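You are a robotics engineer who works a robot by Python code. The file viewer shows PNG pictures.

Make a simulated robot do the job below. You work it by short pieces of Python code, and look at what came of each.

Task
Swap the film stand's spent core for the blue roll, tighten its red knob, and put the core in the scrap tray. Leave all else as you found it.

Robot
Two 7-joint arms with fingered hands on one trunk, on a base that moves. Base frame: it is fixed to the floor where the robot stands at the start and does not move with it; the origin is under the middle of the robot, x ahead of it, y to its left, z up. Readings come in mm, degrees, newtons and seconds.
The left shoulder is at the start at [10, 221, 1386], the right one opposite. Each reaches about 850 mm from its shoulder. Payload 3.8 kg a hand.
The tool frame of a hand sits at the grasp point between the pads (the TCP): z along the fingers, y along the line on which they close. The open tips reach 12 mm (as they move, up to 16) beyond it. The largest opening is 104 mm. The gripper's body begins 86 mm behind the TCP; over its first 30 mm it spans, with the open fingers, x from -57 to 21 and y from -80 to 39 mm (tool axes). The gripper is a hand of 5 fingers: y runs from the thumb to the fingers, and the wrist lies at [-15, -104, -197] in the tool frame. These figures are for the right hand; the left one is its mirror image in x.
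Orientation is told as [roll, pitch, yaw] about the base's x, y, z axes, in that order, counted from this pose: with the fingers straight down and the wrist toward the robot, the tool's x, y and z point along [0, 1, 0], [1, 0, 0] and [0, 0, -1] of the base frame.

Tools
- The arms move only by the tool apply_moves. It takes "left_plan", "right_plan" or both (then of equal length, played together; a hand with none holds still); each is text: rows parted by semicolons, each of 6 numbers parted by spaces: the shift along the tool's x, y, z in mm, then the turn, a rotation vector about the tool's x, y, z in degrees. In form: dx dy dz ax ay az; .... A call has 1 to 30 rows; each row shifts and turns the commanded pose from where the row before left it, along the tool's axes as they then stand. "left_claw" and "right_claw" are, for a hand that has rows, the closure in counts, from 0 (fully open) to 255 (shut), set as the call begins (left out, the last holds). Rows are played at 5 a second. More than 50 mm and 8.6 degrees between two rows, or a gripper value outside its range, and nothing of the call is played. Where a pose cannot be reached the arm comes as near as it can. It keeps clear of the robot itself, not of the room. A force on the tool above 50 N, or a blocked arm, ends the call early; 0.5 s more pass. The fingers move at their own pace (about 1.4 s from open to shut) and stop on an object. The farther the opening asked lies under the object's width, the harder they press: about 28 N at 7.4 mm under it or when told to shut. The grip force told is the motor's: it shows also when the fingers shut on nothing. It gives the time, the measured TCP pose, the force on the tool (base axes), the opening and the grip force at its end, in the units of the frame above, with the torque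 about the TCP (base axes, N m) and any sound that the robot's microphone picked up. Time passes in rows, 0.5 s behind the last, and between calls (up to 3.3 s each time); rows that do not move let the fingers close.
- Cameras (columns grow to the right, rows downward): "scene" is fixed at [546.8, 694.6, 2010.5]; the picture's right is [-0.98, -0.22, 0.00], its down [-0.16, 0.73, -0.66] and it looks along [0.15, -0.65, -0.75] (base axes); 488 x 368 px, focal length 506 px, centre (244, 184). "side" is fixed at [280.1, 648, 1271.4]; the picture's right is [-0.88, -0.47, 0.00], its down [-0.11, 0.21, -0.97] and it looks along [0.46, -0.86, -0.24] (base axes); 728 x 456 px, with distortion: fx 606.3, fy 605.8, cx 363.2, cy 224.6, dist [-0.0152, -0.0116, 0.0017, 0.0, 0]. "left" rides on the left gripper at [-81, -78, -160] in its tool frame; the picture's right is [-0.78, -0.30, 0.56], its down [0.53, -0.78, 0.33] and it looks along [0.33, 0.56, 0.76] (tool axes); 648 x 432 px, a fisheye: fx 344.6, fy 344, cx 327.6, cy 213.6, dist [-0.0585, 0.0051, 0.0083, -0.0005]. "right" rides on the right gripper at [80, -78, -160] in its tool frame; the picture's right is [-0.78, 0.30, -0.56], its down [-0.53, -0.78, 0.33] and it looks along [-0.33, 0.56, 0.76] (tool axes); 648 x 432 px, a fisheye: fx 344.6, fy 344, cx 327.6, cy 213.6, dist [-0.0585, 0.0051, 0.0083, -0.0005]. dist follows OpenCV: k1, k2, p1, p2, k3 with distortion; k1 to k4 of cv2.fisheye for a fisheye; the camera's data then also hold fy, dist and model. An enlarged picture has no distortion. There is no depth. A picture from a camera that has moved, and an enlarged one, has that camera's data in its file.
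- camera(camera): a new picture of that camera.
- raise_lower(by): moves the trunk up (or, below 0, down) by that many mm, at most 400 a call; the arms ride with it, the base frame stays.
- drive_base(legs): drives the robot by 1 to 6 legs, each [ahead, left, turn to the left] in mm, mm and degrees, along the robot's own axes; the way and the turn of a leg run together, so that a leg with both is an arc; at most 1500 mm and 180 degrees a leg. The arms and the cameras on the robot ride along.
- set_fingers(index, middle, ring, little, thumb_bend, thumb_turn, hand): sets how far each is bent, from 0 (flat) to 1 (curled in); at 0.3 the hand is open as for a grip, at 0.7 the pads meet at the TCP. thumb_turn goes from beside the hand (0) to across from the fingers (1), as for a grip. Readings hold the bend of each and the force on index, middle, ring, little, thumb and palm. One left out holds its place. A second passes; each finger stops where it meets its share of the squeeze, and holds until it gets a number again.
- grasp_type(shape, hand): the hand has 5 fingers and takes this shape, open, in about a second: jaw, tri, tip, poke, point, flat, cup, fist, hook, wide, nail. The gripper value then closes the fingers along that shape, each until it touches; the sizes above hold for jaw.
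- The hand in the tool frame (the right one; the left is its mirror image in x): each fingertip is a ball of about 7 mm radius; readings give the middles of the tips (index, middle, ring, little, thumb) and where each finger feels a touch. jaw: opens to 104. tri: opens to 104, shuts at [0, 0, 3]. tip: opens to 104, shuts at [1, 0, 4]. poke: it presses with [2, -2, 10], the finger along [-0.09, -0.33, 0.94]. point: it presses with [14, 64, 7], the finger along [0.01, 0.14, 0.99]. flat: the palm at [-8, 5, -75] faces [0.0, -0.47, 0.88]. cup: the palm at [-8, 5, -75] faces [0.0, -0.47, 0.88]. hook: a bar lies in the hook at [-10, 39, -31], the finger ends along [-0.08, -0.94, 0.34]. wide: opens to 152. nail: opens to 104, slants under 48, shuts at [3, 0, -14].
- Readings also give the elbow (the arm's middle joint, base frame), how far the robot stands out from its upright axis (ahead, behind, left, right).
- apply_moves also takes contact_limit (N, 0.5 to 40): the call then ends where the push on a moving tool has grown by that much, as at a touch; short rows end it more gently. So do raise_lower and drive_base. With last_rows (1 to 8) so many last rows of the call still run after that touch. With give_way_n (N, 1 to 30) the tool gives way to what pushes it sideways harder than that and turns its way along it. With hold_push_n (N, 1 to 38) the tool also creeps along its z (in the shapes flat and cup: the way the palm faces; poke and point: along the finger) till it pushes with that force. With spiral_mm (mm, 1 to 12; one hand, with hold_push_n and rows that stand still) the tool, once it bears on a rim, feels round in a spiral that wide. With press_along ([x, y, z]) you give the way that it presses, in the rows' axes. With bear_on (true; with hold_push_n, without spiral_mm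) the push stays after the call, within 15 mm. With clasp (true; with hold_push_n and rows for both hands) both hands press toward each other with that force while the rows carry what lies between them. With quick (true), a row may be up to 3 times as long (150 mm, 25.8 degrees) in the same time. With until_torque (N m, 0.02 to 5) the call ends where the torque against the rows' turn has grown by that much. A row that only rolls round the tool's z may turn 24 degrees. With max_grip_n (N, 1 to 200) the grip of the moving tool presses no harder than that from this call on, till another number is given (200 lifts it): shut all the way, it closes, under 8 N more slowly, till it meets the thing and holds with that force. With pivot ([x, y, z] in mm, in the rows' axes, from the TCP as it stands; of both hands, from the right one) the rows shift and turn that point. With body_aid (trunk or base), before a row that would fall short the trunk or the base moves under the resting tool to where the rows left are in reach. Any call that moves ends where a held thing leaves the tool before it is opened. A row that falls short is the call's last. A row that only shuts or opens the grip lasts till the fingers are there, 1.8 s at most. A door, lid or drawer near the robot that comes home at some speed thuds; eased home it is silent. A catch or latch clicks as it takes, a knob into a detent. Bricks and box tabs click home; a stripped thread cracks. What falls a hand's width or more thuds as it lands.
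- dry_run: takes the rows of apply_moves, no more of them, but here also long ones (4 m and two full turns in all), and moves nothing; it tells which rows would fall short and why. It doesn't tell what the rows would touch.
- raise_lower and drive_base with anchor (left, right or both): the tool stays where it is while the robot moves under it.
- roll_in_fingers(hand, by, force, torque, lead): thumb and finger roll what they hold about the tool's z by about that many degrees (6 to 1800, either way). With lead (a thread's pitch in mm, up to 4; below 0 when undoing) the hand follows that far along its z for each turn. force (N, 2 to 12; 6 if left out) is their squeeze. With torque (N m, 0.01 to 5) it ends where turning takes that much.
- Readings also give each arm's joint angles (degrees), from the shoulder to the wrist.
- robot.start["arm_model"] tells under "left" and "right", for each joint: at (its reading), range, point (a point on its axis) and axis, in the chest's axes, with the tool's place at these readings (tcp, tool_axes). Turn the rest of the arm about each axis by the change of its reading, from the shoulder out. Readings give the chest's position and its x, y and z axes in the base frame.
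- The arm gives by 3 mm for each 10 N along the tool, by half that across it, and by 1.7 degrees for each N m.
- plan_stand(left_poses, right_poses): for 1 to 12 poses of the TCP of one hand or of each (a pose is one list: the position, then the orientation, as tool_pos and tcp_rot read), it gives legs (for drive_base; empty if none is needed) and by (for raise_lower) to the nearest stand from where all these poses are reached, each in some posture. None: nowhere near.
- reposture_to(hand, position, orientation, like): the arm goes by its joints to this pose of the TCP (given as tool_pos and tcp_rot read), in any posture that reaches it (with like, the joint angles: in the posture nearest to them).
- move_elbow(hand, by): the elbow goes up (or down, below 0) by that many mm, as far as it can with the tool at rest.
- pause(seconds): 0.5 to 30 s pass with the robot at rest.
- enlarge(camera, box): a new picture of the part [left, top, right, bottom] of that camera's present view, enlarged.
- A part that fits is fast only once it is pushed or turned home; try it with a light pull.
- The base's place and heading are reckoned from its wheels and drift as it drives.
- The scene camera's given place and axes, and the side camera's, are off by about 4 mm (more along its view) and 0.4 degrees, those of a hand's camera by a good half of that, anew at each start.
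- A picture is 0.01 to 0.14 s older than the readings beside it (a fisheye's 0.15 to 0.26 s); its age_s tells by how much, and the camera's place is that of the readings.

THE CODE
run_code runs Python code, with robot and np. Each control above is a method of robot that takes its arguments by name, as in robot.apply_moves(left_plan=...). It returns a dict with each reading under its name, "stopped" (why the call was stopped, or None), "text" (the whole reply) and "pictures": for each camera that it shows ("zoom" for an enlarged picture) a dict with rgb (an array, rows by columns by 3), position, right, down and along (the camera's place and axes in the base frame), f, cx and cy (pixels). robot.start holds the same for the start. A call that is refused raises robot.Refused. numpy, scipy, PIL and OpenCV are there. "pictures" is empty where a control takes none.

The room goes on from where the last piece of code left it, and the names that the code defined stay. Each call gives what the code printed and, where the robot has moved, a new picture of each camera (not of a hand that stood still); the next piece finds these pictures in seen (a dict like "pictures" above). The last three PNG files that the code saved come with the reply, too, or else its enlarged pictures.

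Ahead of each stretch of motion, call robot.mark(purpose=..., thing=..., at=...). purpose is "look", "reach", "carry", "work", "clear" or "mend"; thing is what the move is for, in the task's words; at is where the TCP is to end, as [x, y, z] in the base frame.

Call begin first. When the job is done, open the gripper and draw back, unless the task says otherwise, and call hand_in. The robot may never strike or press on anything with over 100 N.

Request:
begin()

```text
The code runs in /workdir/runs/start0.
clock: 0.0
left_tool_pos: [512.5, 89.1, 1154.2]
left_tcp_rot: [0.0, 0.0, 0.0]
left_ft_force: [0.8, -0.1, -0.2]
left_moment: [0.01, -0.01, -0.02]
left_width: 103.5
left_grip_force: 0.0
left_shape: jaw
left_bend: [0.3, 0.3, 0.3, 0.3, 0.3, 0.97]
left_finger forces: [0.1, 0.0, 0.0, 0.1, 0.0, 0.0]
left_fingertips: [[-5.8, 57.8, 3.2], [10.1, 58.9, 3.6], [27.6, 60.5, 0.9], [42.9, 56.8, -19.0], [0.1, -59.4, 1.7]]
left_joint angles: [38.3, 18.3, -34.3, 107.3, 16.0, -97.6, 37.5]
left_elbow: [203.3, 297.5, 1179.9]
right_tool_pos: [452.7, -387.4, 1238.8]
right_tcp_rot: [0.1, 0.2, 0.0]
right_ft_force: [-0.7, -0.2, -0.9]
right_moment: [0.01, -0.02, -0.03]
right_width: 103.7
right_grip_force: 0.1
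right_shape: jaw
right_bend: [0.3, 0.3, 0.3, 0.3, 0.3, 0.97]
right_finger forces: [0.1, 0.0, 0.0, 0.0, 0.1, 0.1]
right_fingertips: [[6.2, 58.1, 2.9], [-10.8, 58.8, 5.0], [-27.7, 59.4, 0.0], [-42.6, 57.1, -18.3], [-0.7, -58.8, 2.2]]
right_joint angles: [2.4, 97.8, 2.0, 114.2, 82.0, -57.5, 29.1]
right_elbow: [36.3, -511.7, 1430.2]
trunk travel left (down, up): [-456.0, 0.0]
robot x, y, heading: [1.7, -2.0, -0.1]
stands out: [588.0, 329.0, 367.0, 579.0]
chest position: [-29.8, -0.9, 1385.1]
chest axes: [[1.0, 0.0, -0.0002], [0.0, 1.0, 0.0001], [0.0002, -0.0001, 1.0]]
at 0 s; pictures: scene, right, left, side
```

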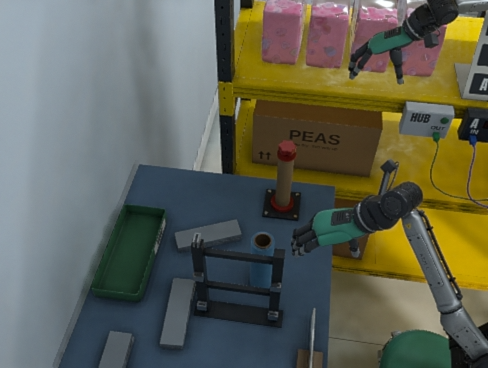

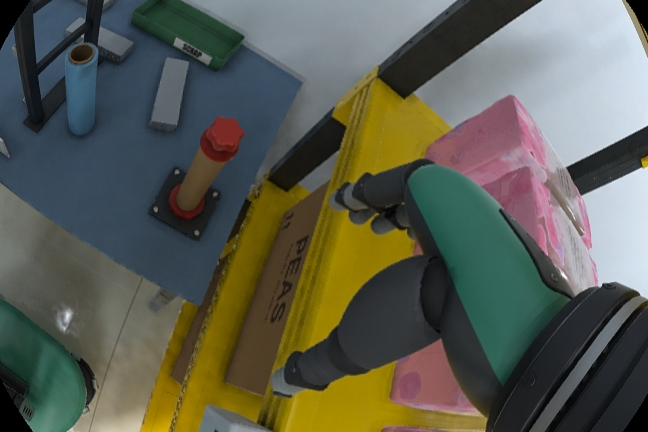

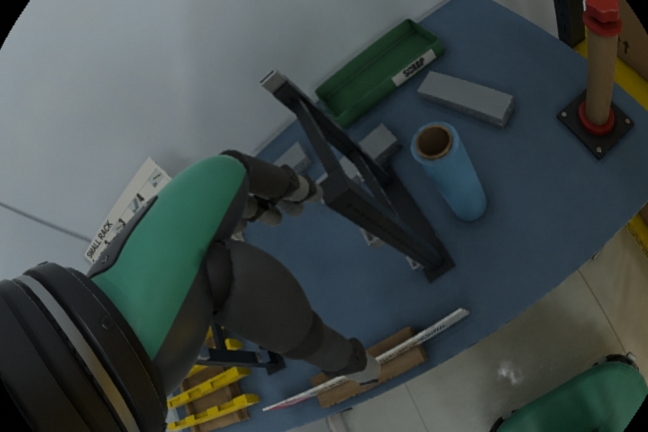

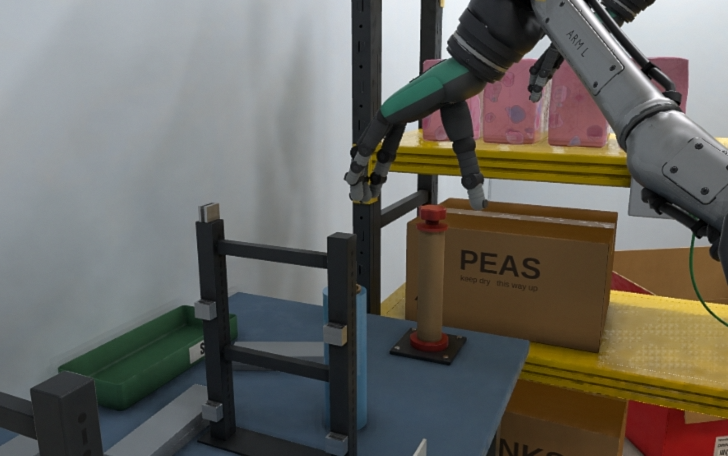

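```python
import numpy as np
from PIL import Image
print(robot.start.keys())
for k,p in robot.start['pictures'].items():
    print(k,{a:b for a,b in p.items() if a!='rgb'})
print(robot.start['arm_model'])
Z={}
Z['side_stand']=robot.enlarge(camera='side',box=[370,190,490,370])
Z['right_stand']=robot.enlarge(camera='right',box=[135,105,265,250])
Z['scene_stand']=robot.enlarge(camera='scene',box=[240,130,330,230])
for k,r in Z.items():
    p=r['pictures']['zoom']; print(k,p['rgb'].shape,{a:b for a,b in p.items() if a!='rgb'})
```

```text
dict_keys(['stopped', 'text', 'clock', 'left_tool_pos', 'left_tcp_rot', 'left_ft_force', 'left_moment', 'left_width', 'left_grip_force', 'left_shape', 'left_bend', 'left_finger forces', 'left_fingertips', 'left_joint angles', 'left_elbow', 'right_tool_pos', 'right_tcp_rot', 'right_ft_force', 'right_moment', 'right_width', 'right_grip_force', 'right_shape', 'right_bend', 'right_finger forces', 'right_fingertips', 'right_joint angles', 'right_elbow', 'trunk travel left (down, up)', 'robot x, y, heading', 'stands out', 'chest position', 'chest axes', 'pictures', 'arm_model'])
scene {'position': array([ 546.8,  694.6, 2010.5]), 'right': array([-0.9756, -0.2196,  0.    ]), 'down': array([-0.1646,  0.7309, -0.6623]), 'along': array([ 0.1455, -0.6462, -0.7492]), 'f': 505.5, 'cx': 244.0, 'cy': 184.0, 'age_s': 0.077}
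right {'position': array([ 375.4, -306.9, 1399.6]), 'right': array([ 0.2955, -0.7771,  0.5557]), 'down': array([-0.7773, -0.5337, -0.3331]), 'along': array([ 0.5555, -0.3335, -0.7618]), 'f': 344.6, 'cx': 327.6, 'cy': 213.6, 'fy': 344.0, 'dist': array([-0.0585,  0.0051,  0.0083, -0.0005]), 'model': 'fisheye', 'age_s': 0.172}
left {'position': array([ 436. ,    6.8, 1313.9]), 'right': array([-0.2966, -0.7763, -0.5563]), 'down': array([-0.7774,  0.5345, -0.3316]), 'along': array([ 0.5547,  0.334 , -0.762 ]), 'f': 344.6, 'cx': 327.6, 'cy': 213.6, 'fy': 344.0, 'dist': array([-0.0585,  0.0051,  0.0083, -0.0005]), 'model': 'fisheye', 'age_s': 0.207}
side {'position': array([ 280.1,  648. , 1271.4]), 'right': array([-0.883 , -0.4694,  0.    ]), 'down': array([-0.1112,  0.2091, -0.9715]), 'along': array([ 0.4561, -0.8578, -0.2369]), 'f': 606.3, 'cx': 363.2, 'cy': 224.6, 'fy': 605.8, 'dist': array([-0.0152, -0.0116,  0.0017,  0.    ,  0.    ]), 'model': 'radial', 'age_s': 0.082}
{'left': {'at': [38.3, 18.34, -34.26, 107.33, 15.97, -97.56, 37.53], 'range': [[-66.0, 170.0], [-23.0, 147.0], [-147.0, 147.0], [2.0, 144.0], [-164.0, 164.0], [-115.0, 115.0], [-172.0, 172.0]], 'point': [[39.8, 152.2, 0.2], [39.8, 221.2, 0.2], [91.3, 248.8, -65.0], [234.0, 297.3, -206.2], [314.9, 238.1, -163.3], [437.3, 103.5, -34.3], [470.4, 103.5, -78.2]], 'axis': [[0.0, -1.0, 0.0001], [0.7847, 0.0001, 0.6199], [-0.5884, -0.3147, 0.7449], [-0.2805, -0.7846, -0.553], [-0.5488, 0.6037, -0.5783], [-0.4863, -0.7932, -0.3666], [-0.6019, 0.0, 0.7986]], 'slides': [False, False, False, False, False, False, False], 'tcp': [541.8, 88.5, -231.6], 'tool_axes': [[-0.0001, 1.0, -0.0001], [1.0, 0.0001, 0.0001], [0.0001, -0.0001, -1.0]]}, 'right': {'at': [2.45, 97.84, 2.02, 114.2, 81.96, -57.53, 29.12], 'range': [[-66.0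, 170.0], [-23.0, 147.0], [-147.0, 147.0], [2.0, 144.0], [-164.0, 164.0], [-115.0, 115.0], [-172.0, 172.0]], 'point': [[39.8, -152.0, 0.3], [39.8, -221.0, 0.3], [39.3, -307.8, 12.2], [67.6, -510.1, 42.4], [175.2, -493.7, 48.6], [378.5, -402.2, 51.9], [411.6, -402.2, 8.0]], 'axis': [[0.0, -1.0, 0.0001], [-0.9991, 0.0, -0.0429], [-0.0059, -0.9906, 0.1364], [-0.0776, 0.1365, 0.9876], [0.9117, 0.4105, 0.015], [0.3885, -0.8736, 0.2929], [0.602, 0.0, -0.7985]], 'slides': [False, False, False, False, False, False, False], 'tcp': [483.0, -387.2, -145.3], 'tool_axes': [[0.0, 1.0, 0.0], [1.0, 0.0, 0.0002], [0.0002, 0.0, -1.0]]}}
side_stand (453, 728, 3) {'position': array([ 280.1,  648. , 1271.4]), 'right': array([-0.883 , -0.4694,  0.    ]), 'down': array([-0.1112,  0.2091, -0.9715]), 'along': array([ 0.4561, -0.8578, -0.2369]), 'f': 1525.4, 'cx': 195.6, 'cy': 87.1, 'age_s': 0.082}
right_stand (648, 648, 3) {'position': array([ 375.4, -306.9, 1399.6]), 'right': array([ 0.2955, -0.7771,  0.5557]), 'down': array([-0.7773, -0.5337, -0.3331]), 'along': array([ 0.5555, -0.3335, -0.7618]), 'f': 1291.5, 'cx': 877.2, 'cy': 490.3, 'age_s': 0.172}
scene_stand (368, 488, 3) {'position': array([ 546.8,  694.6, 2010.5]), 'right': array([-0.9756, -0.2196,  0.    ]), 'down': array([-0.1646,  0.7309, -0.6623]), 'along': array([ 0.1455, -0.6462, -0.7492]), 'f': 1860.4, 'cx': 93.1, 'cy': 198.7, 'age_s': 0.077}
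at 0 s; pictures: 002_zoom.png, 003_zoom.png, 004_zoom.png
```

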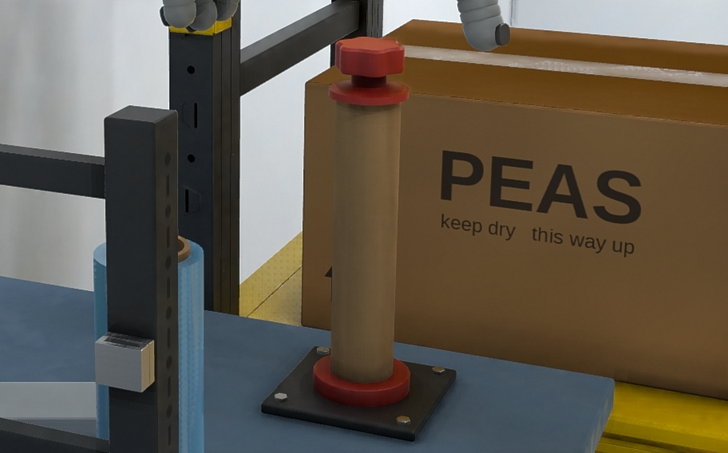

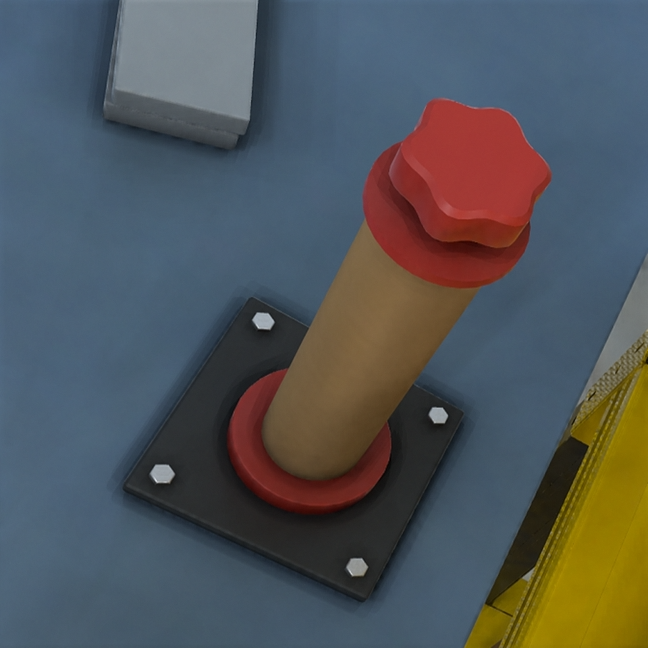

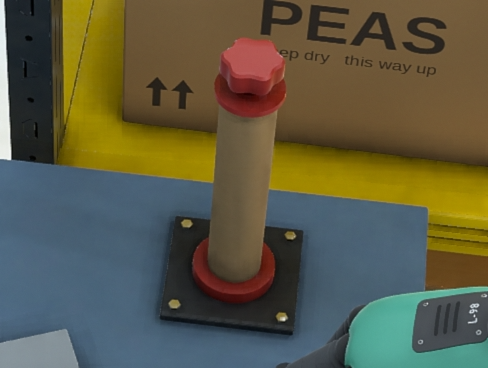

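```python
Z['side_knob']=robot.enlarge(camera='side',box=[405,198,461,240])
Z['left_stand']=robot.enlarge(camera='left',box=[540,0,648,165])
Z['right_knob']=robot.enlarge(camera='right',box=[190,108,255,172])
for k in ['side_knob','left_stand','right_knob']:
    p=Z[k]['pictures']['zoom']; print(k,p['rgb'].shape,{a:b for a,b in p.items() if a!='rgb'})
```

```text
side_knob (453, 728, 3) {'position': array([ 280.1,  648. , 1271.4]), 'right': array([-0.883 , -0.4694,  0.    ]), 'down': array([-0.1112,  0.2091, -0.9715]), 'along': array([ 0.4561, -0.8578, -0.2369]), 'f': 6531.5, 'cx': -388.0, 'cy': 287.3, 'age_s': 0.082}
left_stand (648, 648, 3) {'position': array([ 436. ,    6.8, 1313.9]), 'right': array([-0.2966, -0.7763, -0.5563]), 'down': array([-0.7774,  0.5345, -0.3316]), 'along': array([ 0.5547,  0.334 , -0.762 ]), 'f': 328.0, 'cx': -55.6, 'cy': 703.3, 'age_s': 0.207}
right_knob (648, 648, 3) {'position': array([ 375.4, -306.9, 1399.6]), 'right': array([ 0.2955, -0.7771,  0.5557]), 'down': array([-0.7773, -0.5337, -0.3331]), 'along': array([ 0.5555, -0.3335, -0.7618]), 'f': 2417.3, 'cx': 1122.0, 'cy': 886.5, 'age_s': 0.172}
at 0 s; pictures: 005_zoom.png, 006_zoom.png, 007_zoom.png
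```

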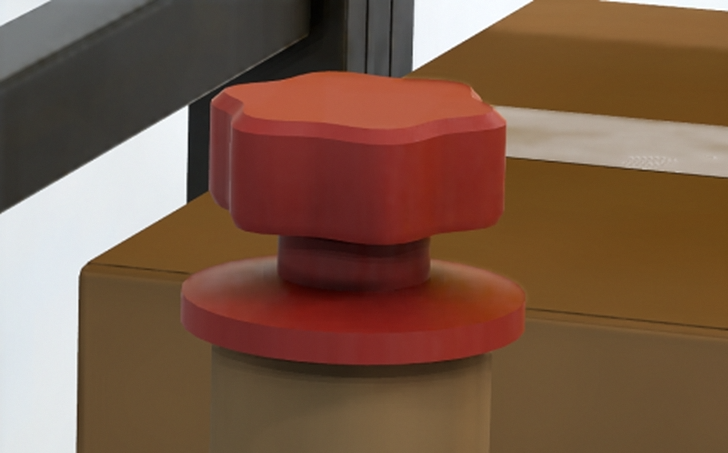

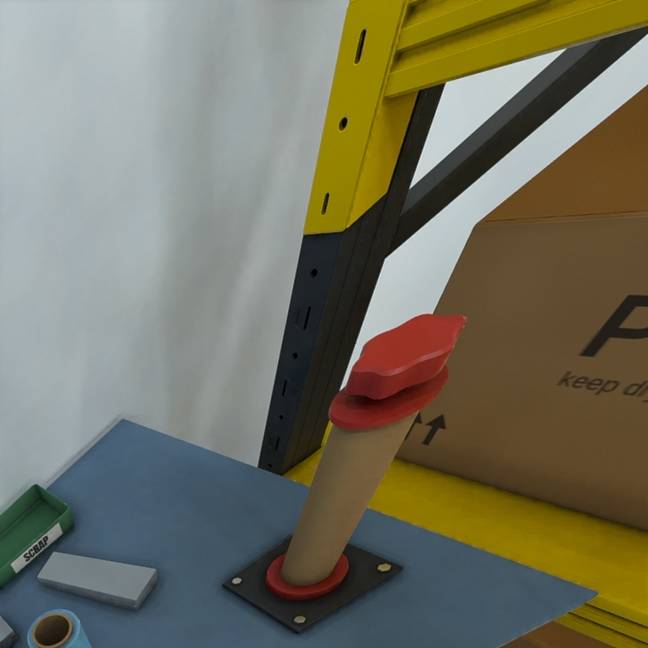

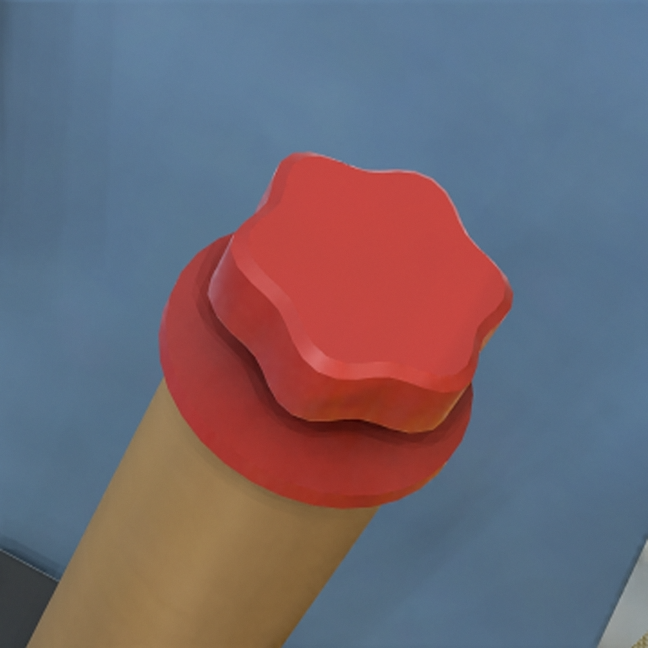

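```python
Z['left_roll']=robot.enlarge(camera='left',box=[390,110,510,230])
Z['right_roll']=robot.enlarge(camera='right',box=[30,30,140,145])
Z['scene_roll']=robot.enlarge(camera='scene',box=[180,215,310,335])
for k in ['left_roll','right_roll','scene_roll']:
    p=Z[k]['pictures']['zoom']; print(k,p['rgb'].shape,{a:b for a,b in p.items() if a!='rgb'})
```

```text
left_roll (648, 648, 3) {'position': array([ 436. ,    6.8, 1313.9]), 'right': array([-0.2966, -0.7763, -0.5563]), 'down': array([-0.7774,  0.5345, -0.3316]), 'along': array([ 0.5547,  0.334 , -0.762 ]), 'f': 1472.5, 'cx': -270.6, 'cy': 545.5, 'age_s': 0.207}
right_roll (648, 648, 3) {'position': array([ 375.4, -306.9, 1399.6]), 'right': array([ 0.2955, -0.7771,  0.5557]), 'down': array([-0.7773, -0.5337, -0.3331]), 'along': array([ 0.5555, -0.3335, -0.7618]), 'f': 710.0, 'cx': 1095.4, 'cy': 744.4, 'age_s': 0.172}
scene_roll (368, 488, 3) {'position': array([ 546.8,  694.6, 2010.5]), 'right': array([-0.9756, -0.2196,  0.    ]), 'down': array([-0.1646,  0.7309, -0.6623]), 'along': array([ 0.1455, -0.6462, -0.7492]), 'f': 1550.3, 'cx': 240.9, 'cy': -95.1, 'age_s': 0.077}
at 0 s; pictures: 008_zoom.png, 009_zoom.png, 010_zoom.png
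```

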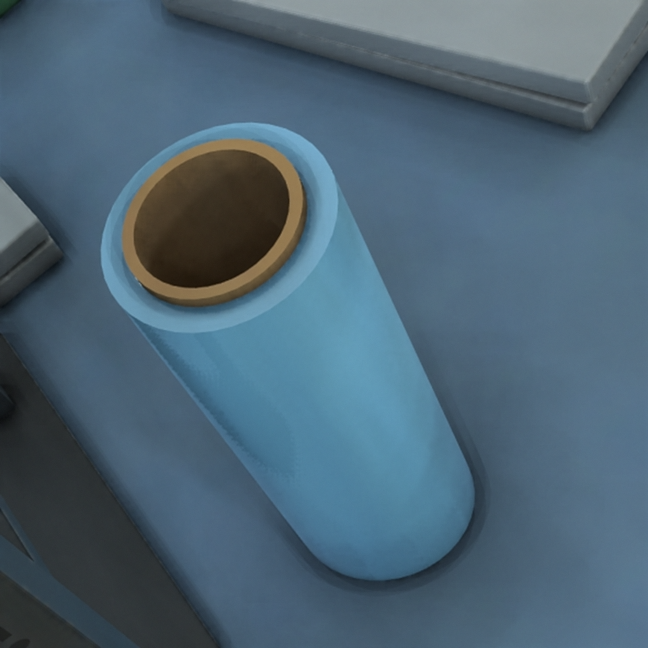

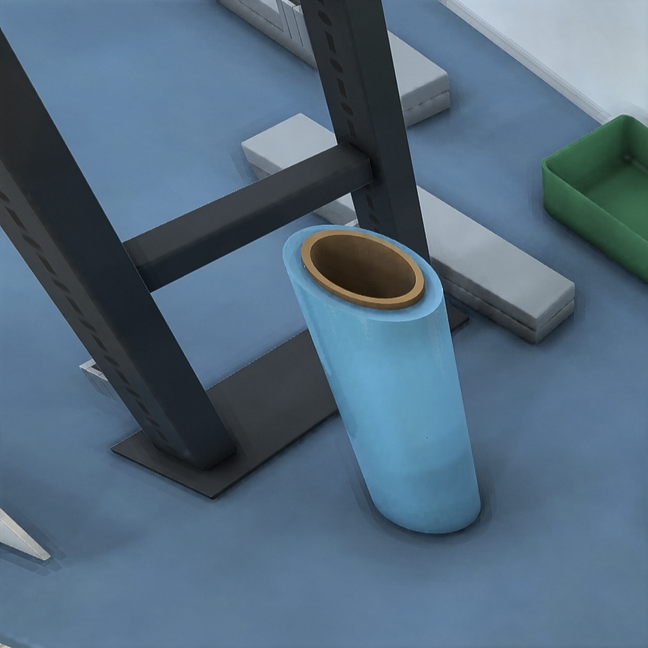

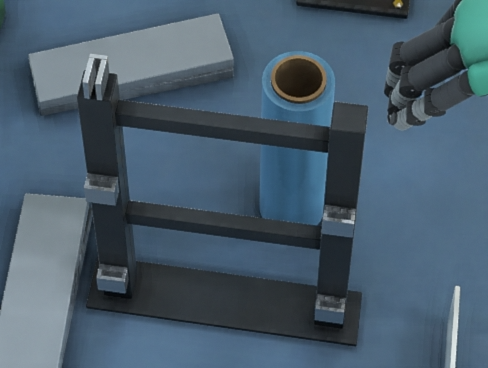

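```python
import cv2
def ray(p,u,v):
    if 'model' in p and p.get('model')=='fisheye':
        K=np.array([[p['f'],0,p['cx']],[0,p['fy'],p['cy']],[0,0,1]])
        x,y=cv2.fisheye.undistortPoints(np.array([[[u,v]]],float),K,np.array(p['dist'],float))[0,0]
    elif 'dist' in p:
        K=np.array([[p['f'],0,p['cx']],[0,p['fy'],p['cy']],[0,0,1]])
        x,y=cv2.undistortPoints(np.array([[[u,v]]],float),K,np.array(p['dist'],float))[0,0]
    else:
        x=(u-p['cx'])/p['f'];y=(v-p['cy'])/p['f']
    d=x*np.array(p['right'])+y*np.array(p['down'])+np.array(p['along'])
    return np.array(p['position'],float),d/np.linalg.norm(d)
def proj(p,X):
    X=np.atleast_2d(np.array(X,float))-p['position']
    c=np.stack([X@p['right'],X@p['down'],X@p['along']],1)
    if p.get('model')=='fisheye':
        r=np.hypot(c[:,0],c[:,1]);th=np.arctan2(r,c[:,2]);k=p['dist']
        td=th*(1+k[0]*th**2+k[1]*th**4+k[2]*th**6+k[3]*th**8)
        return np.stack([p['cx']+p['f']*td*c[:,0]/r,p['cy']+p['fy']*td*c[:,1]/r],1)
    if 'dist' in p:
        K=np.array([[p['f'],0,p['cx']],[0,p['fy'],p['cy']],[0,0,1]])
        return cv2.projectPoints(c,np.zeros(3),np.zeros(3),K,np.array(p['dist'],float))[0][:,0]
    return np.stack([p['cx']+p['f']*c[:,0]/c[:,2],p['cy']+p['f']*c[:,1]/c[:,2]],1)
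def tri(obs):
    A=np.zeros((3,3));b=np.zeros(3);rs=[]
    for p,u,v in obs:
        o,d=ray(p,u,v);M=np.eye(3)-np.outer(d,d);w=1/np.linalg.norm(o-np.array([550,-100,900]))**2*(2 if p['position'][2]<1500 and p['position'][1]<500 else 1)
        A+=w*M;b+=w*M@o;rs.append((o,d))
    X=np.linalg.solve(A,b)
    return X.round(1),[round(float(np.linalg.norm(np.cross(X-o,d))),1) for o,d in rs]
def onz(p,u,v,z):
    o,d=ray(p,u,v);return (o+d*(z-o[2])/d[2]).round(1)
P={k:r['pictures']['zoom'] for k,r in Z.items()}
P.update(robot.start['pictures'])
print('knob top',tri([(P['side_knob'],358,101),(P['right_knob'],368,272),(P['scene_stand'],253,59),(P['left_stand'],410,345)]))
# bolts
print('bolt -x+y',tri([(P['side_stand'],403,420),(P['right_stand'],162,474),(P['scene_stand'],282,317),(P['left_stand'],299,620)]))
print('bolt +x+y',tri([(P['side_stand'],280,397),(P['right_stand'],263,321),(P['scene_stand'],174,304),(P['left_stand'],236,581)]))
print('bolt -x-y',tri([(P['side_stand'],438,370),(P['right_stand'],357,567),(P['scene_stand'],290,236),(P['left_stand'],385,567)]))
print('bolt +x-y',tri([(P['side_stand'],323,350),(P['right_stand'],438,415),(P['scene_stand'],186,224)]))
print('roll top',tri([(P['left_roll'],213,220),(P['right_roll'],363,267),(P['scene_roll'],298,78)]))
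Z['right_tray']=robot.enlarge(camera='right',box=[120,0,260,85])
Z['left_tray']=robot.enlarge(camera='left',box=[305,5,455,135])
Z['scene_tray']=robot.enlarge(camera='scene',box=[70,190,200,320])
P.update({k:r['pictures']['zoom'] for k,r in Z.items()})
```

```text
knob top (array([ 648.1, -288. , 1054.2]), [4.0, 3.4, 1.2, 2.1])
bolt -x+y (array([ 603.7, -248.1,  807. ]), [5.9, 4.7, 3.5, 3.4])
bolt +x+y (array([ 691.8, -241.8,  808.2]), [5.2, 4.8, 2.7, 3.3])
bolt -x-y (array([ 609.8, -337.1,  807.8]), [5.0, 4.3, 1.8, 3.1])
bolt +x-y (array([ 692.6, -331. ,  810.2]), [1.5, 0.5, 4.0])
roll top (array([ 659.1,   -7.4, 1000.2]), [2.8, 4.6, 0.9])
at 0 s; pictures: 011_zoom.png, 012_zoom.png, 013_zoom.png
```

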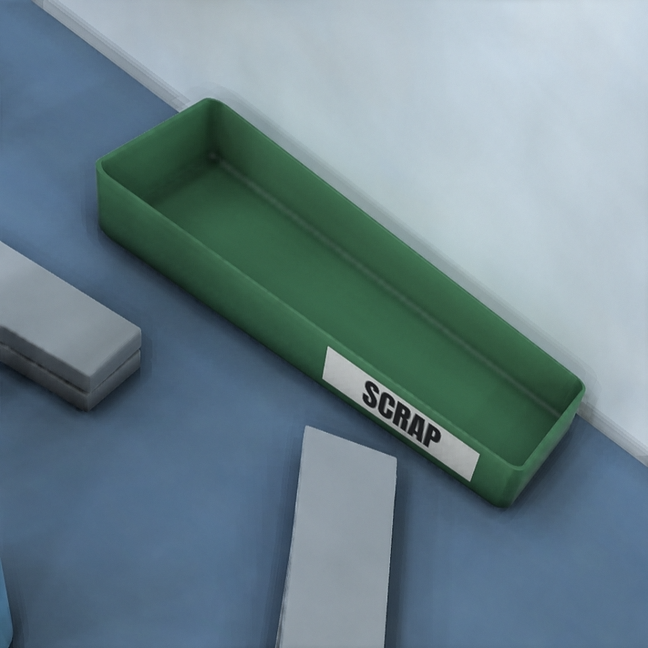

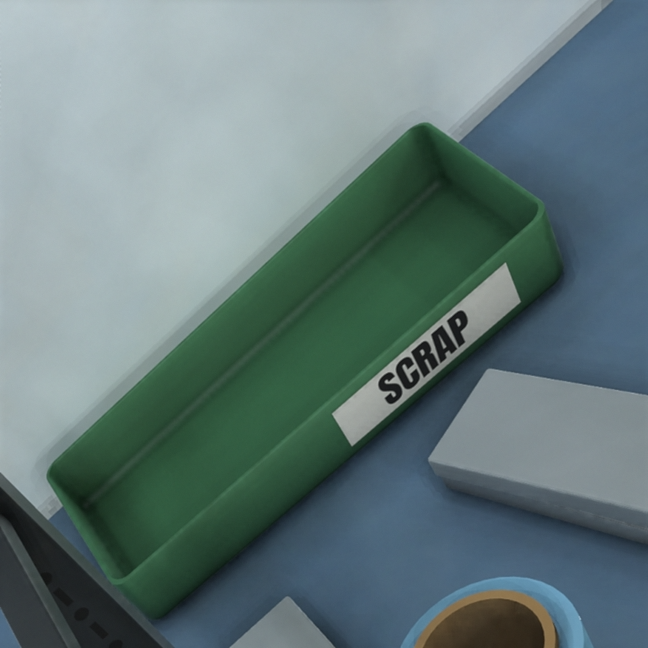

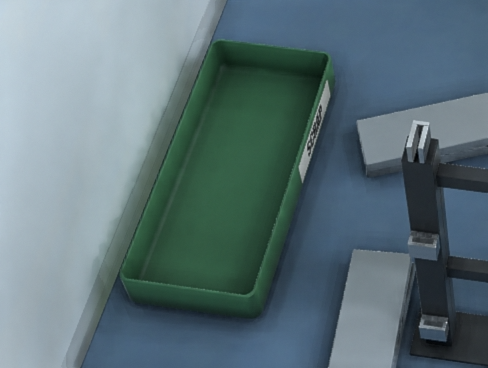

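```python
from scipy.optimize import least_squares
from scipy.spatial.transform import Rotation as Rot
pts={
'knob':[('side_knob',358,101),('right_knob',368,272),('scene_stand',253,59),('left_stand',410,345)],
'b1':[('side_stand',403,420),('right_stand',162,474),('scene_stand',282,317),('left_stand',299,620)],
'b2':[('side_stand',280,397),('right_stand',263,321),('scene_stand',174,304),('left_stand',236,581)],
'b3':[('side_stand',438,370),('right_stand',357,567),('scene_stand',290,236),('left_stand',385,567)],
'b4':[('side_stand',323,350),('right_stand',438,415),('scene_stand',186,224)],
'roll':[('left_roll',213,220),('right_roll',363,267),('scene_roll',298,78)],
'lab1':[('right_tray',328,347),('left_tray',332,414),('scene_tray',300,165)],
'lab2':[('right_tray',479,455),('left_tray',506,263),('scene_tray',327,80)],
'tr+x+y':[('right_tray',210,98),('left_tray',48,476),('scene_tray',122,276)],
'tr-x+y':[('right_tray',98,162),('left_tray',119,584),('scene_tray',253,296)],
'tr-x-y':[('right_tray',518,468),('left_tray',543,206),('scene_tray',329,56)],
'tr+x-y':[('right_tray',584,383),('left_tray',425,123),('scene_tray',216,41)],
'bar1':[('right_tray',306,426),('left_tray',429,460),('scene_tray',365,163),('scene_roll',37,101)],
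'bar2':[('right_tray',397,458),('left_tray',490,369),('scene_tray',357,121),('scene_roll',29,54)],
'tabcorner':[('side_stand',614,378),('scene_stand',428,207),('left_stand',597,593)],
'tabcorner2':[('left_stand',123,419),('right',302,82),('scene',139,165),('side',238,292)],
}
cams=['scene','side','left','right']
def corr(p,cam,th):
    q=dict(p);R=Rot.from_rotvec(np.radians(th[3:])).as_matrix()
    q['position']=np.array(p['position'])+th[:3]
    for k in ['right','down','along']:q[k]=R@np.array(p[k])
    return q
names=list(pts)
X0=np.array([tri([(P[k],u,v) for k,u,v in pts[n]])[0] for n in names])
def res(x,ret=False):
    th=x[:24].reshape(4,6);X=x[24:].reshape(-1,3);r=[]
    for i,n in enumerate(names):
        for k,u,v in pts[n]:
            c=k.split('_')[0];o,d=ray(corr(P[k],c,th[cams.index(c)]),u,v)
            e=np.cross(X[i]-o,d); s=(1.5 if '_' not in k or n.startswith('t') else 0.8)
            r+=list(e/s)
    for i,c in enumerate(cams):
        s=1 if i<2 else .55
        r+=list(th[i,:3]/(3*s))+list(th[i,3:]/(.3*s))
    return np.array(r)
sol=least_squares(res,np.r_[np.zeros(24),X0.ravel()],loss='soft_l1')
TH=dict(zip(cams,sol.x[:24].reshape(4,6)));print({k:v.round(2) for k,v in TH.items()})
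C={k:corr(p,0,TH[k.split('_')[0]]) for k,p in P.items()}
for n in names: print(n,tri([(C[k],u,v) for k,u,v in pts[n]]))
```

```text
{'scene': array([-0.35,  0.62, -0.12,  0.04, -0.11, -0.05]), 'side': array([-0.37, -0.28, -0.97,  0.22, -0.2 ,  0.12]), 'left': array([-1.97, -0.4 , -0.14, -0.06,  0.15, -0.02]), 'right': array([ 3.38,  0.29,  0.47,  0.09, -0.04, -0.15])}
knob (array([ 647.9, -288.7, 1054.1]), [0.9, 0.2, 0.8, 0.3])
b1 (array([ 603.4, -248.4,  806.8]), [0.8, 0.3, 1.3, 0.3])
b2 (array([ 691.8, -242.4,  807.3]), [0.5, 0.4, 1.0, 0.3])
b3 (array([ 609.3, -337.3,  807.7]), [0.7, 0.2, 0.8, 0.2])
b4 (array([ 697.6, -330.8,  807.4]), [0.3, 0.0, 0.3])
roll (array([659.5,  -8. , 999.4]), [0.2, 0.3, 0.6])
lab1 (array([967.1, -26.4, 836.6]), [0.6, 0.4, 2.7])
lab2 (array([ 974.7, -136.2,  836. ]), [0.4, 0.3, 0.6])
tr+x+y (array([1081.2,  129.9,  843.4]), [0.4, 0.3, 2.6])
tr-x+y (array([959.5, 119.8, 845.4]), [1.9, 1.0, 2.7])
tr-x-y (array([ 979. , -162.7,  845.9]), [0.7, 0.5, 2.9])
tr+x-y (array([1099.2, -155.2,  845.7]), [2.0, 1.3, 3.0])
bar1 (array([906.6, -50.7, 825.4]), [0.4, 0.1, 1.7, 1.3])
bar2 (array([931.7, -99.8, 825.9]), [0.4, 0.2, 0.6, 0.4])
tabcorner (array([ 498.8, -402.6,  797.7]), [1.0, 0.9, 0.2])
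tabcorner2 (array([1137.9, -357.8,  799.5]), [1.4, 1.8, 3.8, 2.1])
at 0 s; pictures: none, as the robot has not moved
```

```python
def zoom(name,cam,box):
    r=robot.enlarge(camera=cam,box=box);P[name]=r['pictures']['zoom'];C[name]=corr(P[name],0,TH[cam]);return r
zoom('scene_shelf','scene',[200,0,488,200])
zoom('side_shelf','side',[330,0,728,300])
zoom('side_rack','side',[150,180,450,456])
```

```text
at 0 s; pictures: 014_zoom.png, 015_zoom.png, 016_zoom.png
```

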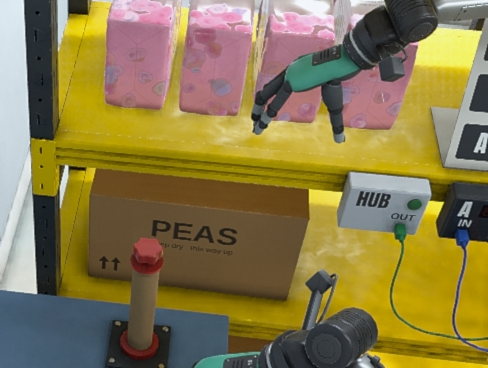

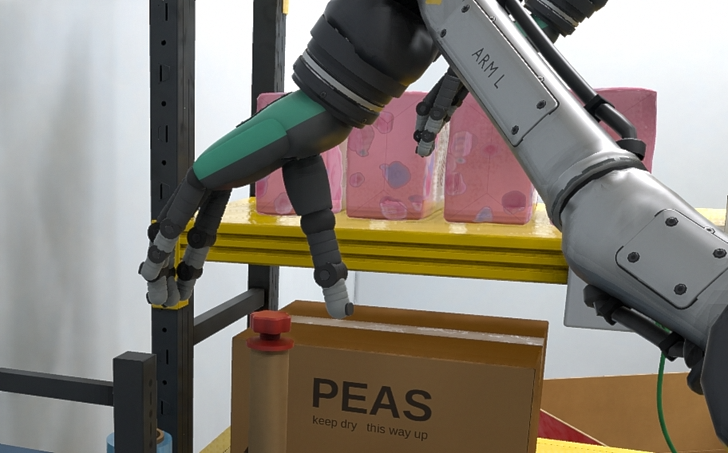

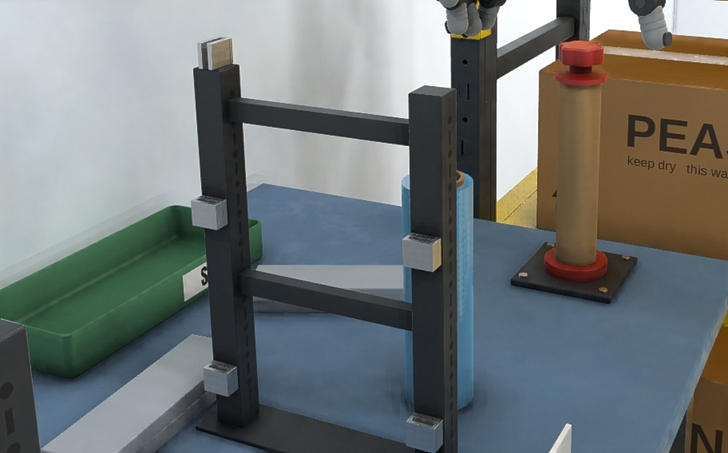

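```python
zoom('scene_base','scene',[270,180,488,368])
zoom('right_base','right',[0,150,280,432])
zoom('left_base','left',[230,180,648,432])
```

```text
at 0 s; pictures: 017_zoom.png, 018_zoom.png, 019_zoom.png
```

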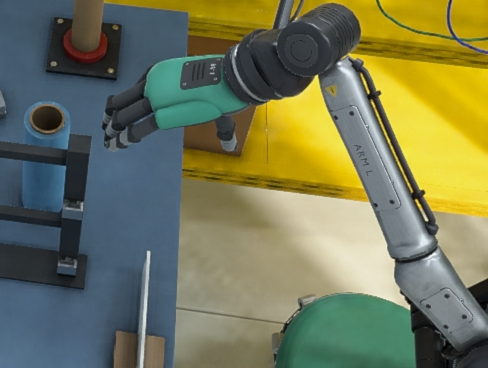

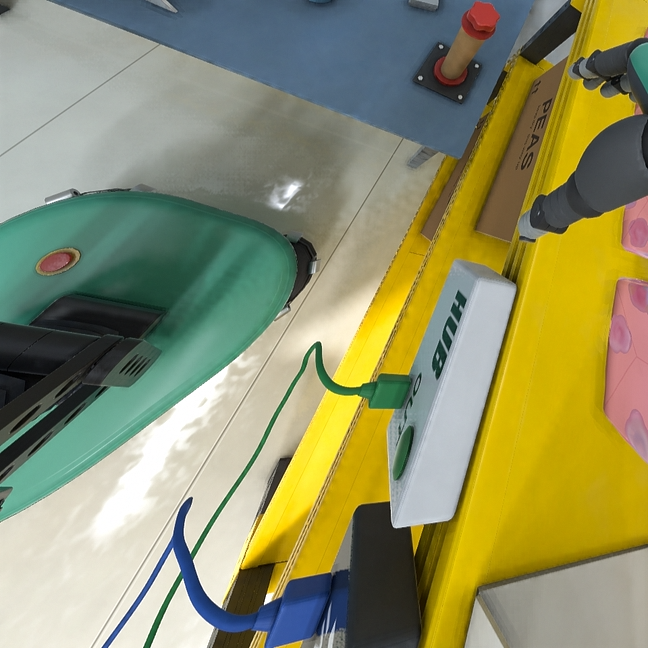

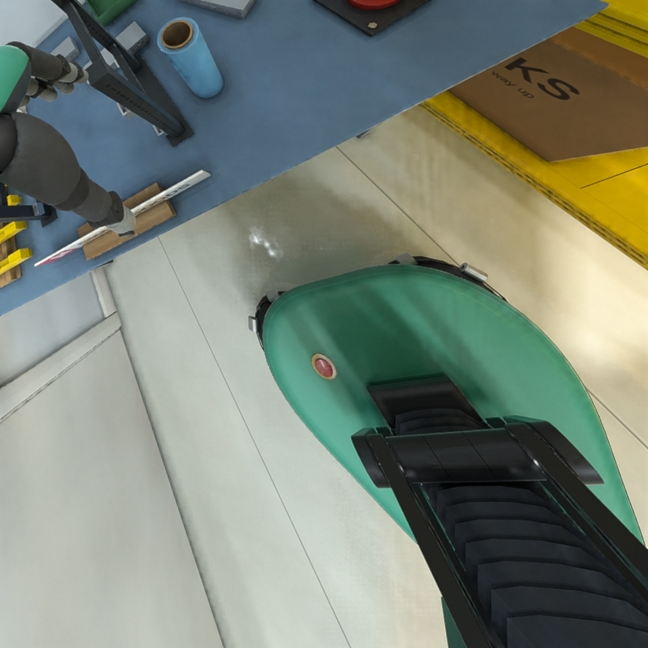

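```python
def T(n,*o): print(n,tri([(C[k],u,v) for k,u,v in o]))
T('rack near post top',('side_rack',432,91),('scene_roll',349,118),('scene_base',78,143))
T('rack far post top',('side_rack',215,40),('scene_roll',97,66),('left',271,80))
print('rack base corners',onz(C['scene_roll'],357,344,802),onz(C['scene_roll'],362,292,802),onz(C['scene_roll'],87,306,802),onz(C['right_roll'],213,497,802),onz(C['right_roll'],110,449,802),onz(C['right_roll'],468,319,802))
T('sign top corner',('side_rack',568,425),('scene_base',149,252),('left_base',209,174))
print('sign other',onz(C['left_base'],35,265,930))
T('hub top front far',('scene_shelf',348,186),('right_base',455,260))
T('hub bottom front far',('scene_shelf',339,227),('side_shelf',565,325))
T('shelf front top at post',('scene_shelf',56,141),('side_shelf',188,221))
T('pink1 bottom front',('scene_shelf',107,104),('side_shelf',257,211))
T('pink3 bottom front',('scene_shelf',318,122),('side_shelf',532,224))
T('pink1 top front',('scene_shelf',108,20),('side_shelf',258,94))
T('peas top corner',('scene_shelf',308,219),('side_shelf',541,378))
print('table front edge',onz(C['scene_base'],188,12,799),onz(C['scene_base'],175,360,799),onz(C['left_base'],0,315,799))
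print('bar corners',[onz(C['scene_roll'],u,v,825) for u,v in [(29,54),(220,14),(233,58),(37,101)]])
print('base front',[onz(C['left_base'],u,v,200) for u,v in [(260,300),(340,272),(420,258),(510,300),(265,350)]])
print('torso knee',onz(C['left_base'],360,432,700),onz(C['left_base'],555,420,700))
# sizes
def radius(p,u,v,cx,cy):
    o,d=ray(p,u,v);n=np.cross(d,[0,0,1.]);n/=np.linalg.norm(n);return round(float((np.array([cx,cy,0])-o)@n),1)
kx,ky=648.5,-289
print('star',radius(C['side_knob'],210,150,kx,ky),radius(C['side_knob'],506,150,kx,ky),'flange',radius(C['side_knob'],181,300,kx,ky),radius(C['side_knob'],526,310,kx,ky),'core',radius(C['side_knob'],212,420,kx,ky),radius(C['side_knob'],491,420,kx,ky))
def zat(p,u,v,cx,cy,r):
    o,d=ray(p,u,v);a=d[:2]@d[:2];b=(o[:2]-[cx,cy])@d[:2];c=((o[:2]-[cx,cy])**2).sum()-r*r
    t=(-b-np.sqrt(max(b*b-a*c,0)))/a;return round(float(o[2]+t*d[2]),1)
print('z star top edge',zat(C['side_knob'],400,130,kx,ky,22),'star bottom',zat(C['side_knob'],400,244,kx,ky,23),'neck bottom',zat(C['side_knob'],355,292,kx,ky,12),'flange top',zat(C['side_knob'],355,338,kx,ky,27),'flange bottom',zat(C['side_knob'],355,365,kx,ky,27))
print('core bottom',zat(C['side_stand'],362,383,650.3,-289.6,22),'collar bottom',zat(C['side_stand'],362,407,650.3,-289.6,34),radius(C['side_stand'],313,375,650.3,-289.6),radius(C['side_stand'],411,380,650.3,-289.6))
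print('roll',radius(C['side_rack'],402,200,659.5,-8),radius(C['side_rack'],473,200,659.5,-8))
for nm,pp in [('in',[(133,235),(289,205),(232,149),(190,287)]),('out',[(123,240),(303,200),(235,139),(185,299)])]:
    print(nm,[np.linalg.norm(onz(C['left_roll'],u,v,999.4)[:2]-[659.5,-8]).round(1) for u,v in pp])
```

```text
rack near post top (array([ 608. ,   86.9, 1098.7]), [0.0, 0.9, 0.9])
rack far post top (array([ 784.3,   99.2, 1115.9]), [4.1, 4.5, 0.7])
rack base corners [581.5 108.5 802. ] [585.4  60.9 802. ] [810.5 124.4 802. ] [585.9  60.4 802. ] [581.6 109.  802. ] [812.4  75.8 802. ]
sign top corner (array([504. ,  67.9, 860.7]), [7.6, 4.8, 1.2])
sign other [477.2 388.4 930. ]
hub top front far (array([ 360.1, -378.7, 1158.4]), [2.0, 0.2])
hub bottom front far (array([ 351.7, -409. , 1048.4]), [0.3, 0.1])
shelf front top at post (array([ 824.6, -423.8, 1137. ]), [6.6, 2.7])
pink1 bottom front (array([ 766.1, -527.1, 1144.3]), [0.8, 0.3])
pink3 bottom front (array([ 410.8, -558.5, 1140.6]), [1.2, 0.5])
pink1 top front (array([ 768.2, -527.4, 1301.3]), [0.2, 0.1])
peas top corner (array([ 383.2, -532.2,  951.6]), [4.3, 1.8])
table front edge [ 499.  -402.5  799. ] [455.7 176.6 799. ] [426.5 651.  799. ]
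bar corners [array([ 931.6, -100.4,  825. ]), array([ 766.9, -185.5,  825. ]), array([ 743.2, -137.6,  825. ]), array([908.1, -51.3, 825. ])]
base front [array([220.4, 213.2, 200. ]), array([233.6, -22.2, 200. ]), array([ 218.7, -197.8,  200. ]), array([ 113.4, -277.6,  200. ]), array([112.8, 269.7, 200. ])]
torso knee [164.6  86.3 700. ] [ 161.3 -100.4  700. ]
star 23.4 -22.7 flange 27.6 -26.5 core 22.3 -21.6
z star top edge 1054.3 star bottom 1036.6 neck bottom 1026.4 flange top 1022.8 flange bottom 1018.5
core bottom 817.7 collar bottom 805.4 33.8 -35.3
roll 28.9 -28.6
in [np.float64(20.1), np.float64(17.9), np.float64(19.8), np.float64(18.0)]
out [np.float64(22.7), np.float64(21.1), np.float64(22.7), np.float64(21.3)]
at 0 s; pictures: none, as the robot has not moved
```

```python
R0=np.array([[0,1,0],[1,0,0],[0,0,-1.]]).T
def rpy2R(r): return Rot.from_euler('xyz',r,degrees=True).as_matrix()@R0
def R2rpy(R): return Rot.from_matrix(R@R0.T).as_euler('xyz',degrees=True)
def ps(**k):
    try:
        r=robot.plan_stand(**k);print({a:b for a,b in r.items() if a not in('pictures',)} if isinstance(r,dict) else r)
    except Exception as e: print('ERR',e)
ps(right_poses=[[648,-289,1045,0,0,y] for y in(-60,0,60)])
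ps(left_poses=[[1030,-17,830,0,0,4]])
ps(left_poses=[[1020,-17,830,0,-25,4]])
ps(right_poses=[[1020,-17,830,0,-25,4]])
ps(left_poses=[[1020,-17,860,0,-45,4]])
T('knee right end',('right_base',150,345),('left_base',560,420))
T('estop',('right_base',57,262),('left_base',323,366))
T('right wheel',('right_base',312,266),('left_base',474,272))
T('table leg',('right_base',415,163),('left_base',362,136))
print(onz(C['right_base'],415,165,0),onz(C['left_base'],110,315,0),onz(C['left_base'],118,315,100))
print(ray(C['right'],640,12),ray(C['right'],645,160),ray(C['side'],443,3))
T('yellow back',('right',644,161),('side',443,4))
zoom('right_up','right',[480,0,648,220])
zoom('left_far','left',[60,140,330,432])
```

```text
{'stopped': None, 'text': 'legs: [[150.0, 0.0, 0.0]]\nby: 0.0', 'legs': [[150.0, 0.0, 0.0]], 'by': 0.0}
{'stopped': None, 'text': 'legs: [[225.0, -75.0, 0.0], [0.0, 0.0, -30.0]]\nby: -400.0', 'legs': [[225.0, -75.0, 0.0], [0.0, 0.0, -30.0]], 'by': -400.0}
{'stopped': None, 'text': 'legs: [[300.0, -75.0, 0.0]]\nby: -300.0', 'legs': [[300.0, -75.0, 0.0]], 'by': -300.0}
{'stopped': None, 'text': 'legs: [[300.0, 75.0, 0.0]]\nby: -300.0', 'legs': [[300.0, 75.0, 0.0]], 'by': -300.0}
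{'stopped': None, 'text': 'legs: [[225.0, -75.0, 0.0]]\nby: -400.0', 'legs': [[225.0, -75.0, 0.0]], 'by': -400.0}
knee right end (array([  67.8, -140.7,  494.9]), [3.1, 1.9])
estop (array([ 76.7, 142.9, 246.6]), [1.6, 1.0])
right wheel (array([ 162.7, -271.2,  171.5]), [1.8, 1.1])
table leg (array([ 545.3, -367.4,  -37.6]), [11.3, 6.9])
[ 544.5 -372.6    0. ] [266.2 897.9   0. ] [271.3 790.9 100. ]
(array([ 378.778957  , -306.6051723 , 1400.06879567]), array([ 0.84010579, -0.47204394,  0.26720175])) (array([ 378.778957  , -306.6051723 , 1400.06879567]), array([ 0.65757099, -0.74976519,  0.07384143])) (array([ 279.72802108,  647.71734952, 1270.43443848]), array([ 0.3557894 , -0.92812238,  0.10955708]))
yellow back (array([ 854.4, -850.4, 1449.6]), [1.0, 4.7])
at 0 s; pictures: scene, side, 025_zoom.png, 026_zoom.png
```

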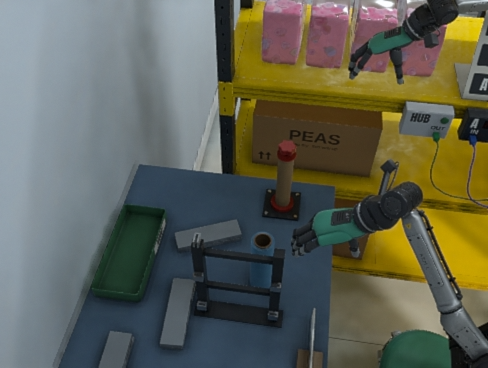

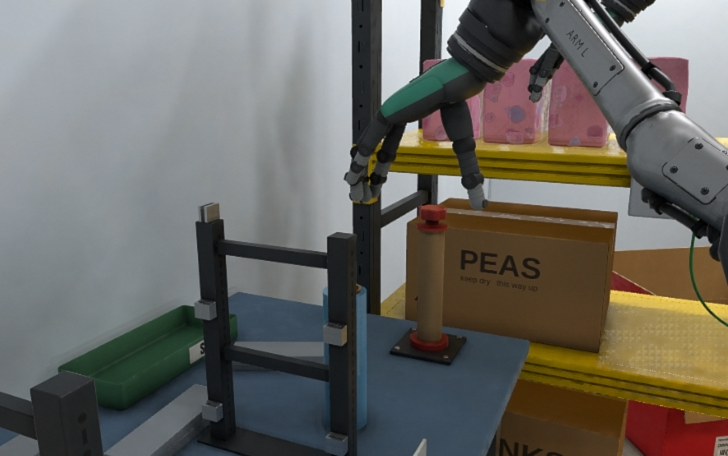

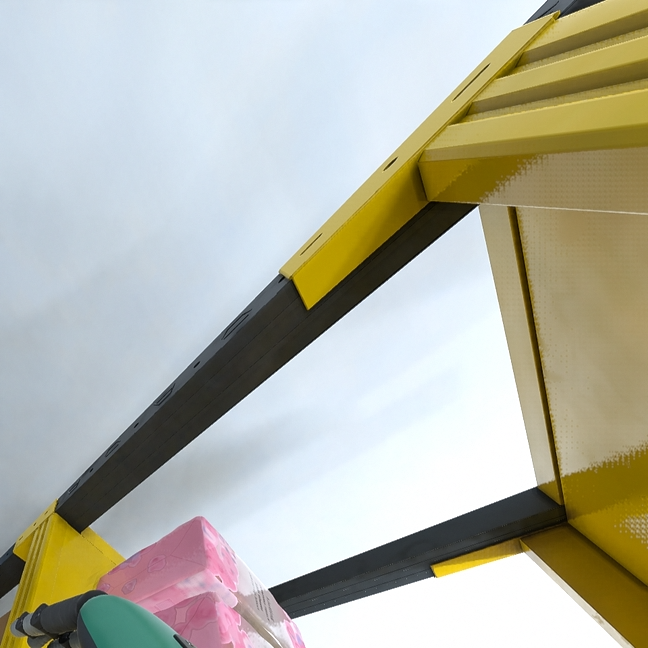

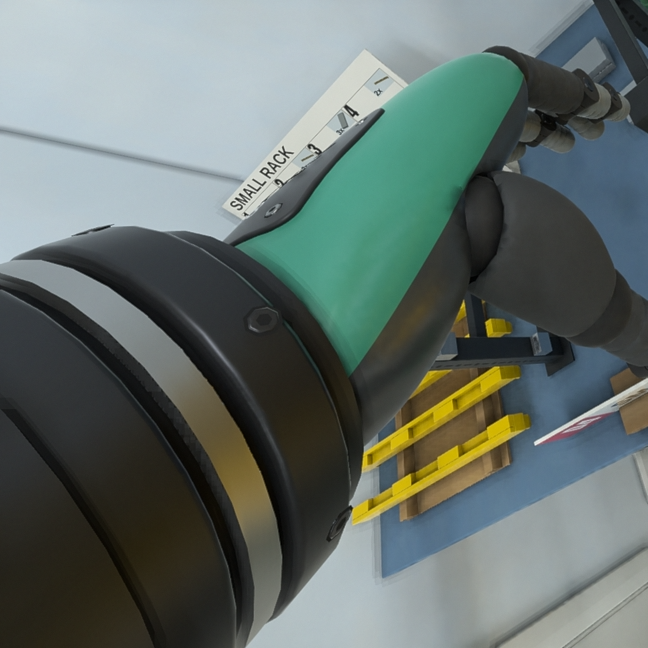

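```python
print('shelf front top edge',[onz(C['scene_shelf'],u,v,1140) for u,v in [(58,141),(200,157),(340,172)]])
print('shelf front top edge R',[onz(C['right_base'],u,v,1140) for u,v in [(520,275),(460,530),(422,640)]])
print('hub top R',[onz(C['right_base'],u,v,1150) for u,v in [(456,260),(515,282),(455,520),(395,526)]])
print('hub top S',[onz(C['scene_shelf'],u,v,1150) for u,v in [(349,173),(430,179),(431,193),(348,186)]])
print('sign A foot',[onz(C['scene_shelf'],u,v,1142) for u,v in [(430,106),(444,167)]],[onz(C['right_base'],u,v,1142) for u,v in [(480,588),(648,548)]])
T('hub corner',('scene_shelf',349,173),('right_base',515,282))
T('hub corner2',('scene_shelf',430,179),('right_base',455,520))
T('hub corner3',('scene_shelf',431,193),('right_base',395,526))
def onplane(p,u,v,n,p0):
    o,d=ray(p,u,v);n=np.array(n,float);return (o+d*((np.array(p0)-o)@n)/(d@n)).round(1)
ns=[-0.075,1,0]
print('upper beam',[onplane(C['right_up'],u,v,ns,[825,-424,0]) for u,v in [(420,160),(530,45),(280,272),(648,147)]])
print('sign A top',[onplane(C['scene_shelf'],u,v,[1,0.075,0],[262,-500,0]) for u,v in [(480,30),(447,160)]])
zoom('scene_sign','scene',[420,0,488,120])
zoom('scene_front','scene',[250,280,370,368])
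```

```text
shelf front top edge [array([ 825.2, -415. , 1140. ]), array([ 591.9, -423.8, 1140. ]), array([ 371. , -434.1, 1140. ])]
shelf front top edge R [array([ 363. , -444.6, 1140. ]), array([ 230.6, -461. , 1140. ]), array([ 195.2, -457.9, 1140. ])]
hub top R [array([ 359.5, -381.9, 1150. ]), array([ 358. , -436.9, 1150. ]), array([ 240. , -449.6, 1150. ]), array([ 238.5, -413.8, 1150. ])]
hub top S [array([ 359.2, -421.7, 1150. ]), array([ 236.5, -434.1, 1150. ]), array([ 236.6, -400.2, 1150. ]), array([ 360.3, -389.6, 1150. ])]
sign A foot [array([ 224.1, -644.9, 1142. ]), array([ 210.5, -479.9, 1142. ])] [array([ 210.5, -485.3, 1142. ]), array([ 219.5, -636.9, 1142. ])]
hub corner (array([ 356.3, -446.9, 1130.8]), [1.3, 0.1])
hub corner2 (array([ 228.7, -461.3, 1129.6]), [0.4, 0.0])
hub corner3 (array([ 230.2, -420.2, 1135. ]), [1.0, 0.1])
upper beam [array([ 841.6, -422.8, 1513.4]), array([ 852.7, -421.9, 1558.4]), array([ 893.1, -418.9, 1444.8]), array([ 662.6, -436.2, 1512.7])]
sign A top [array([ 255. , -406.3, 1417.9]), array([ 250.1, -340.8, 1257.1])]
at 0 s; pictures: 028_zoom.png, 029_zoom.png
```

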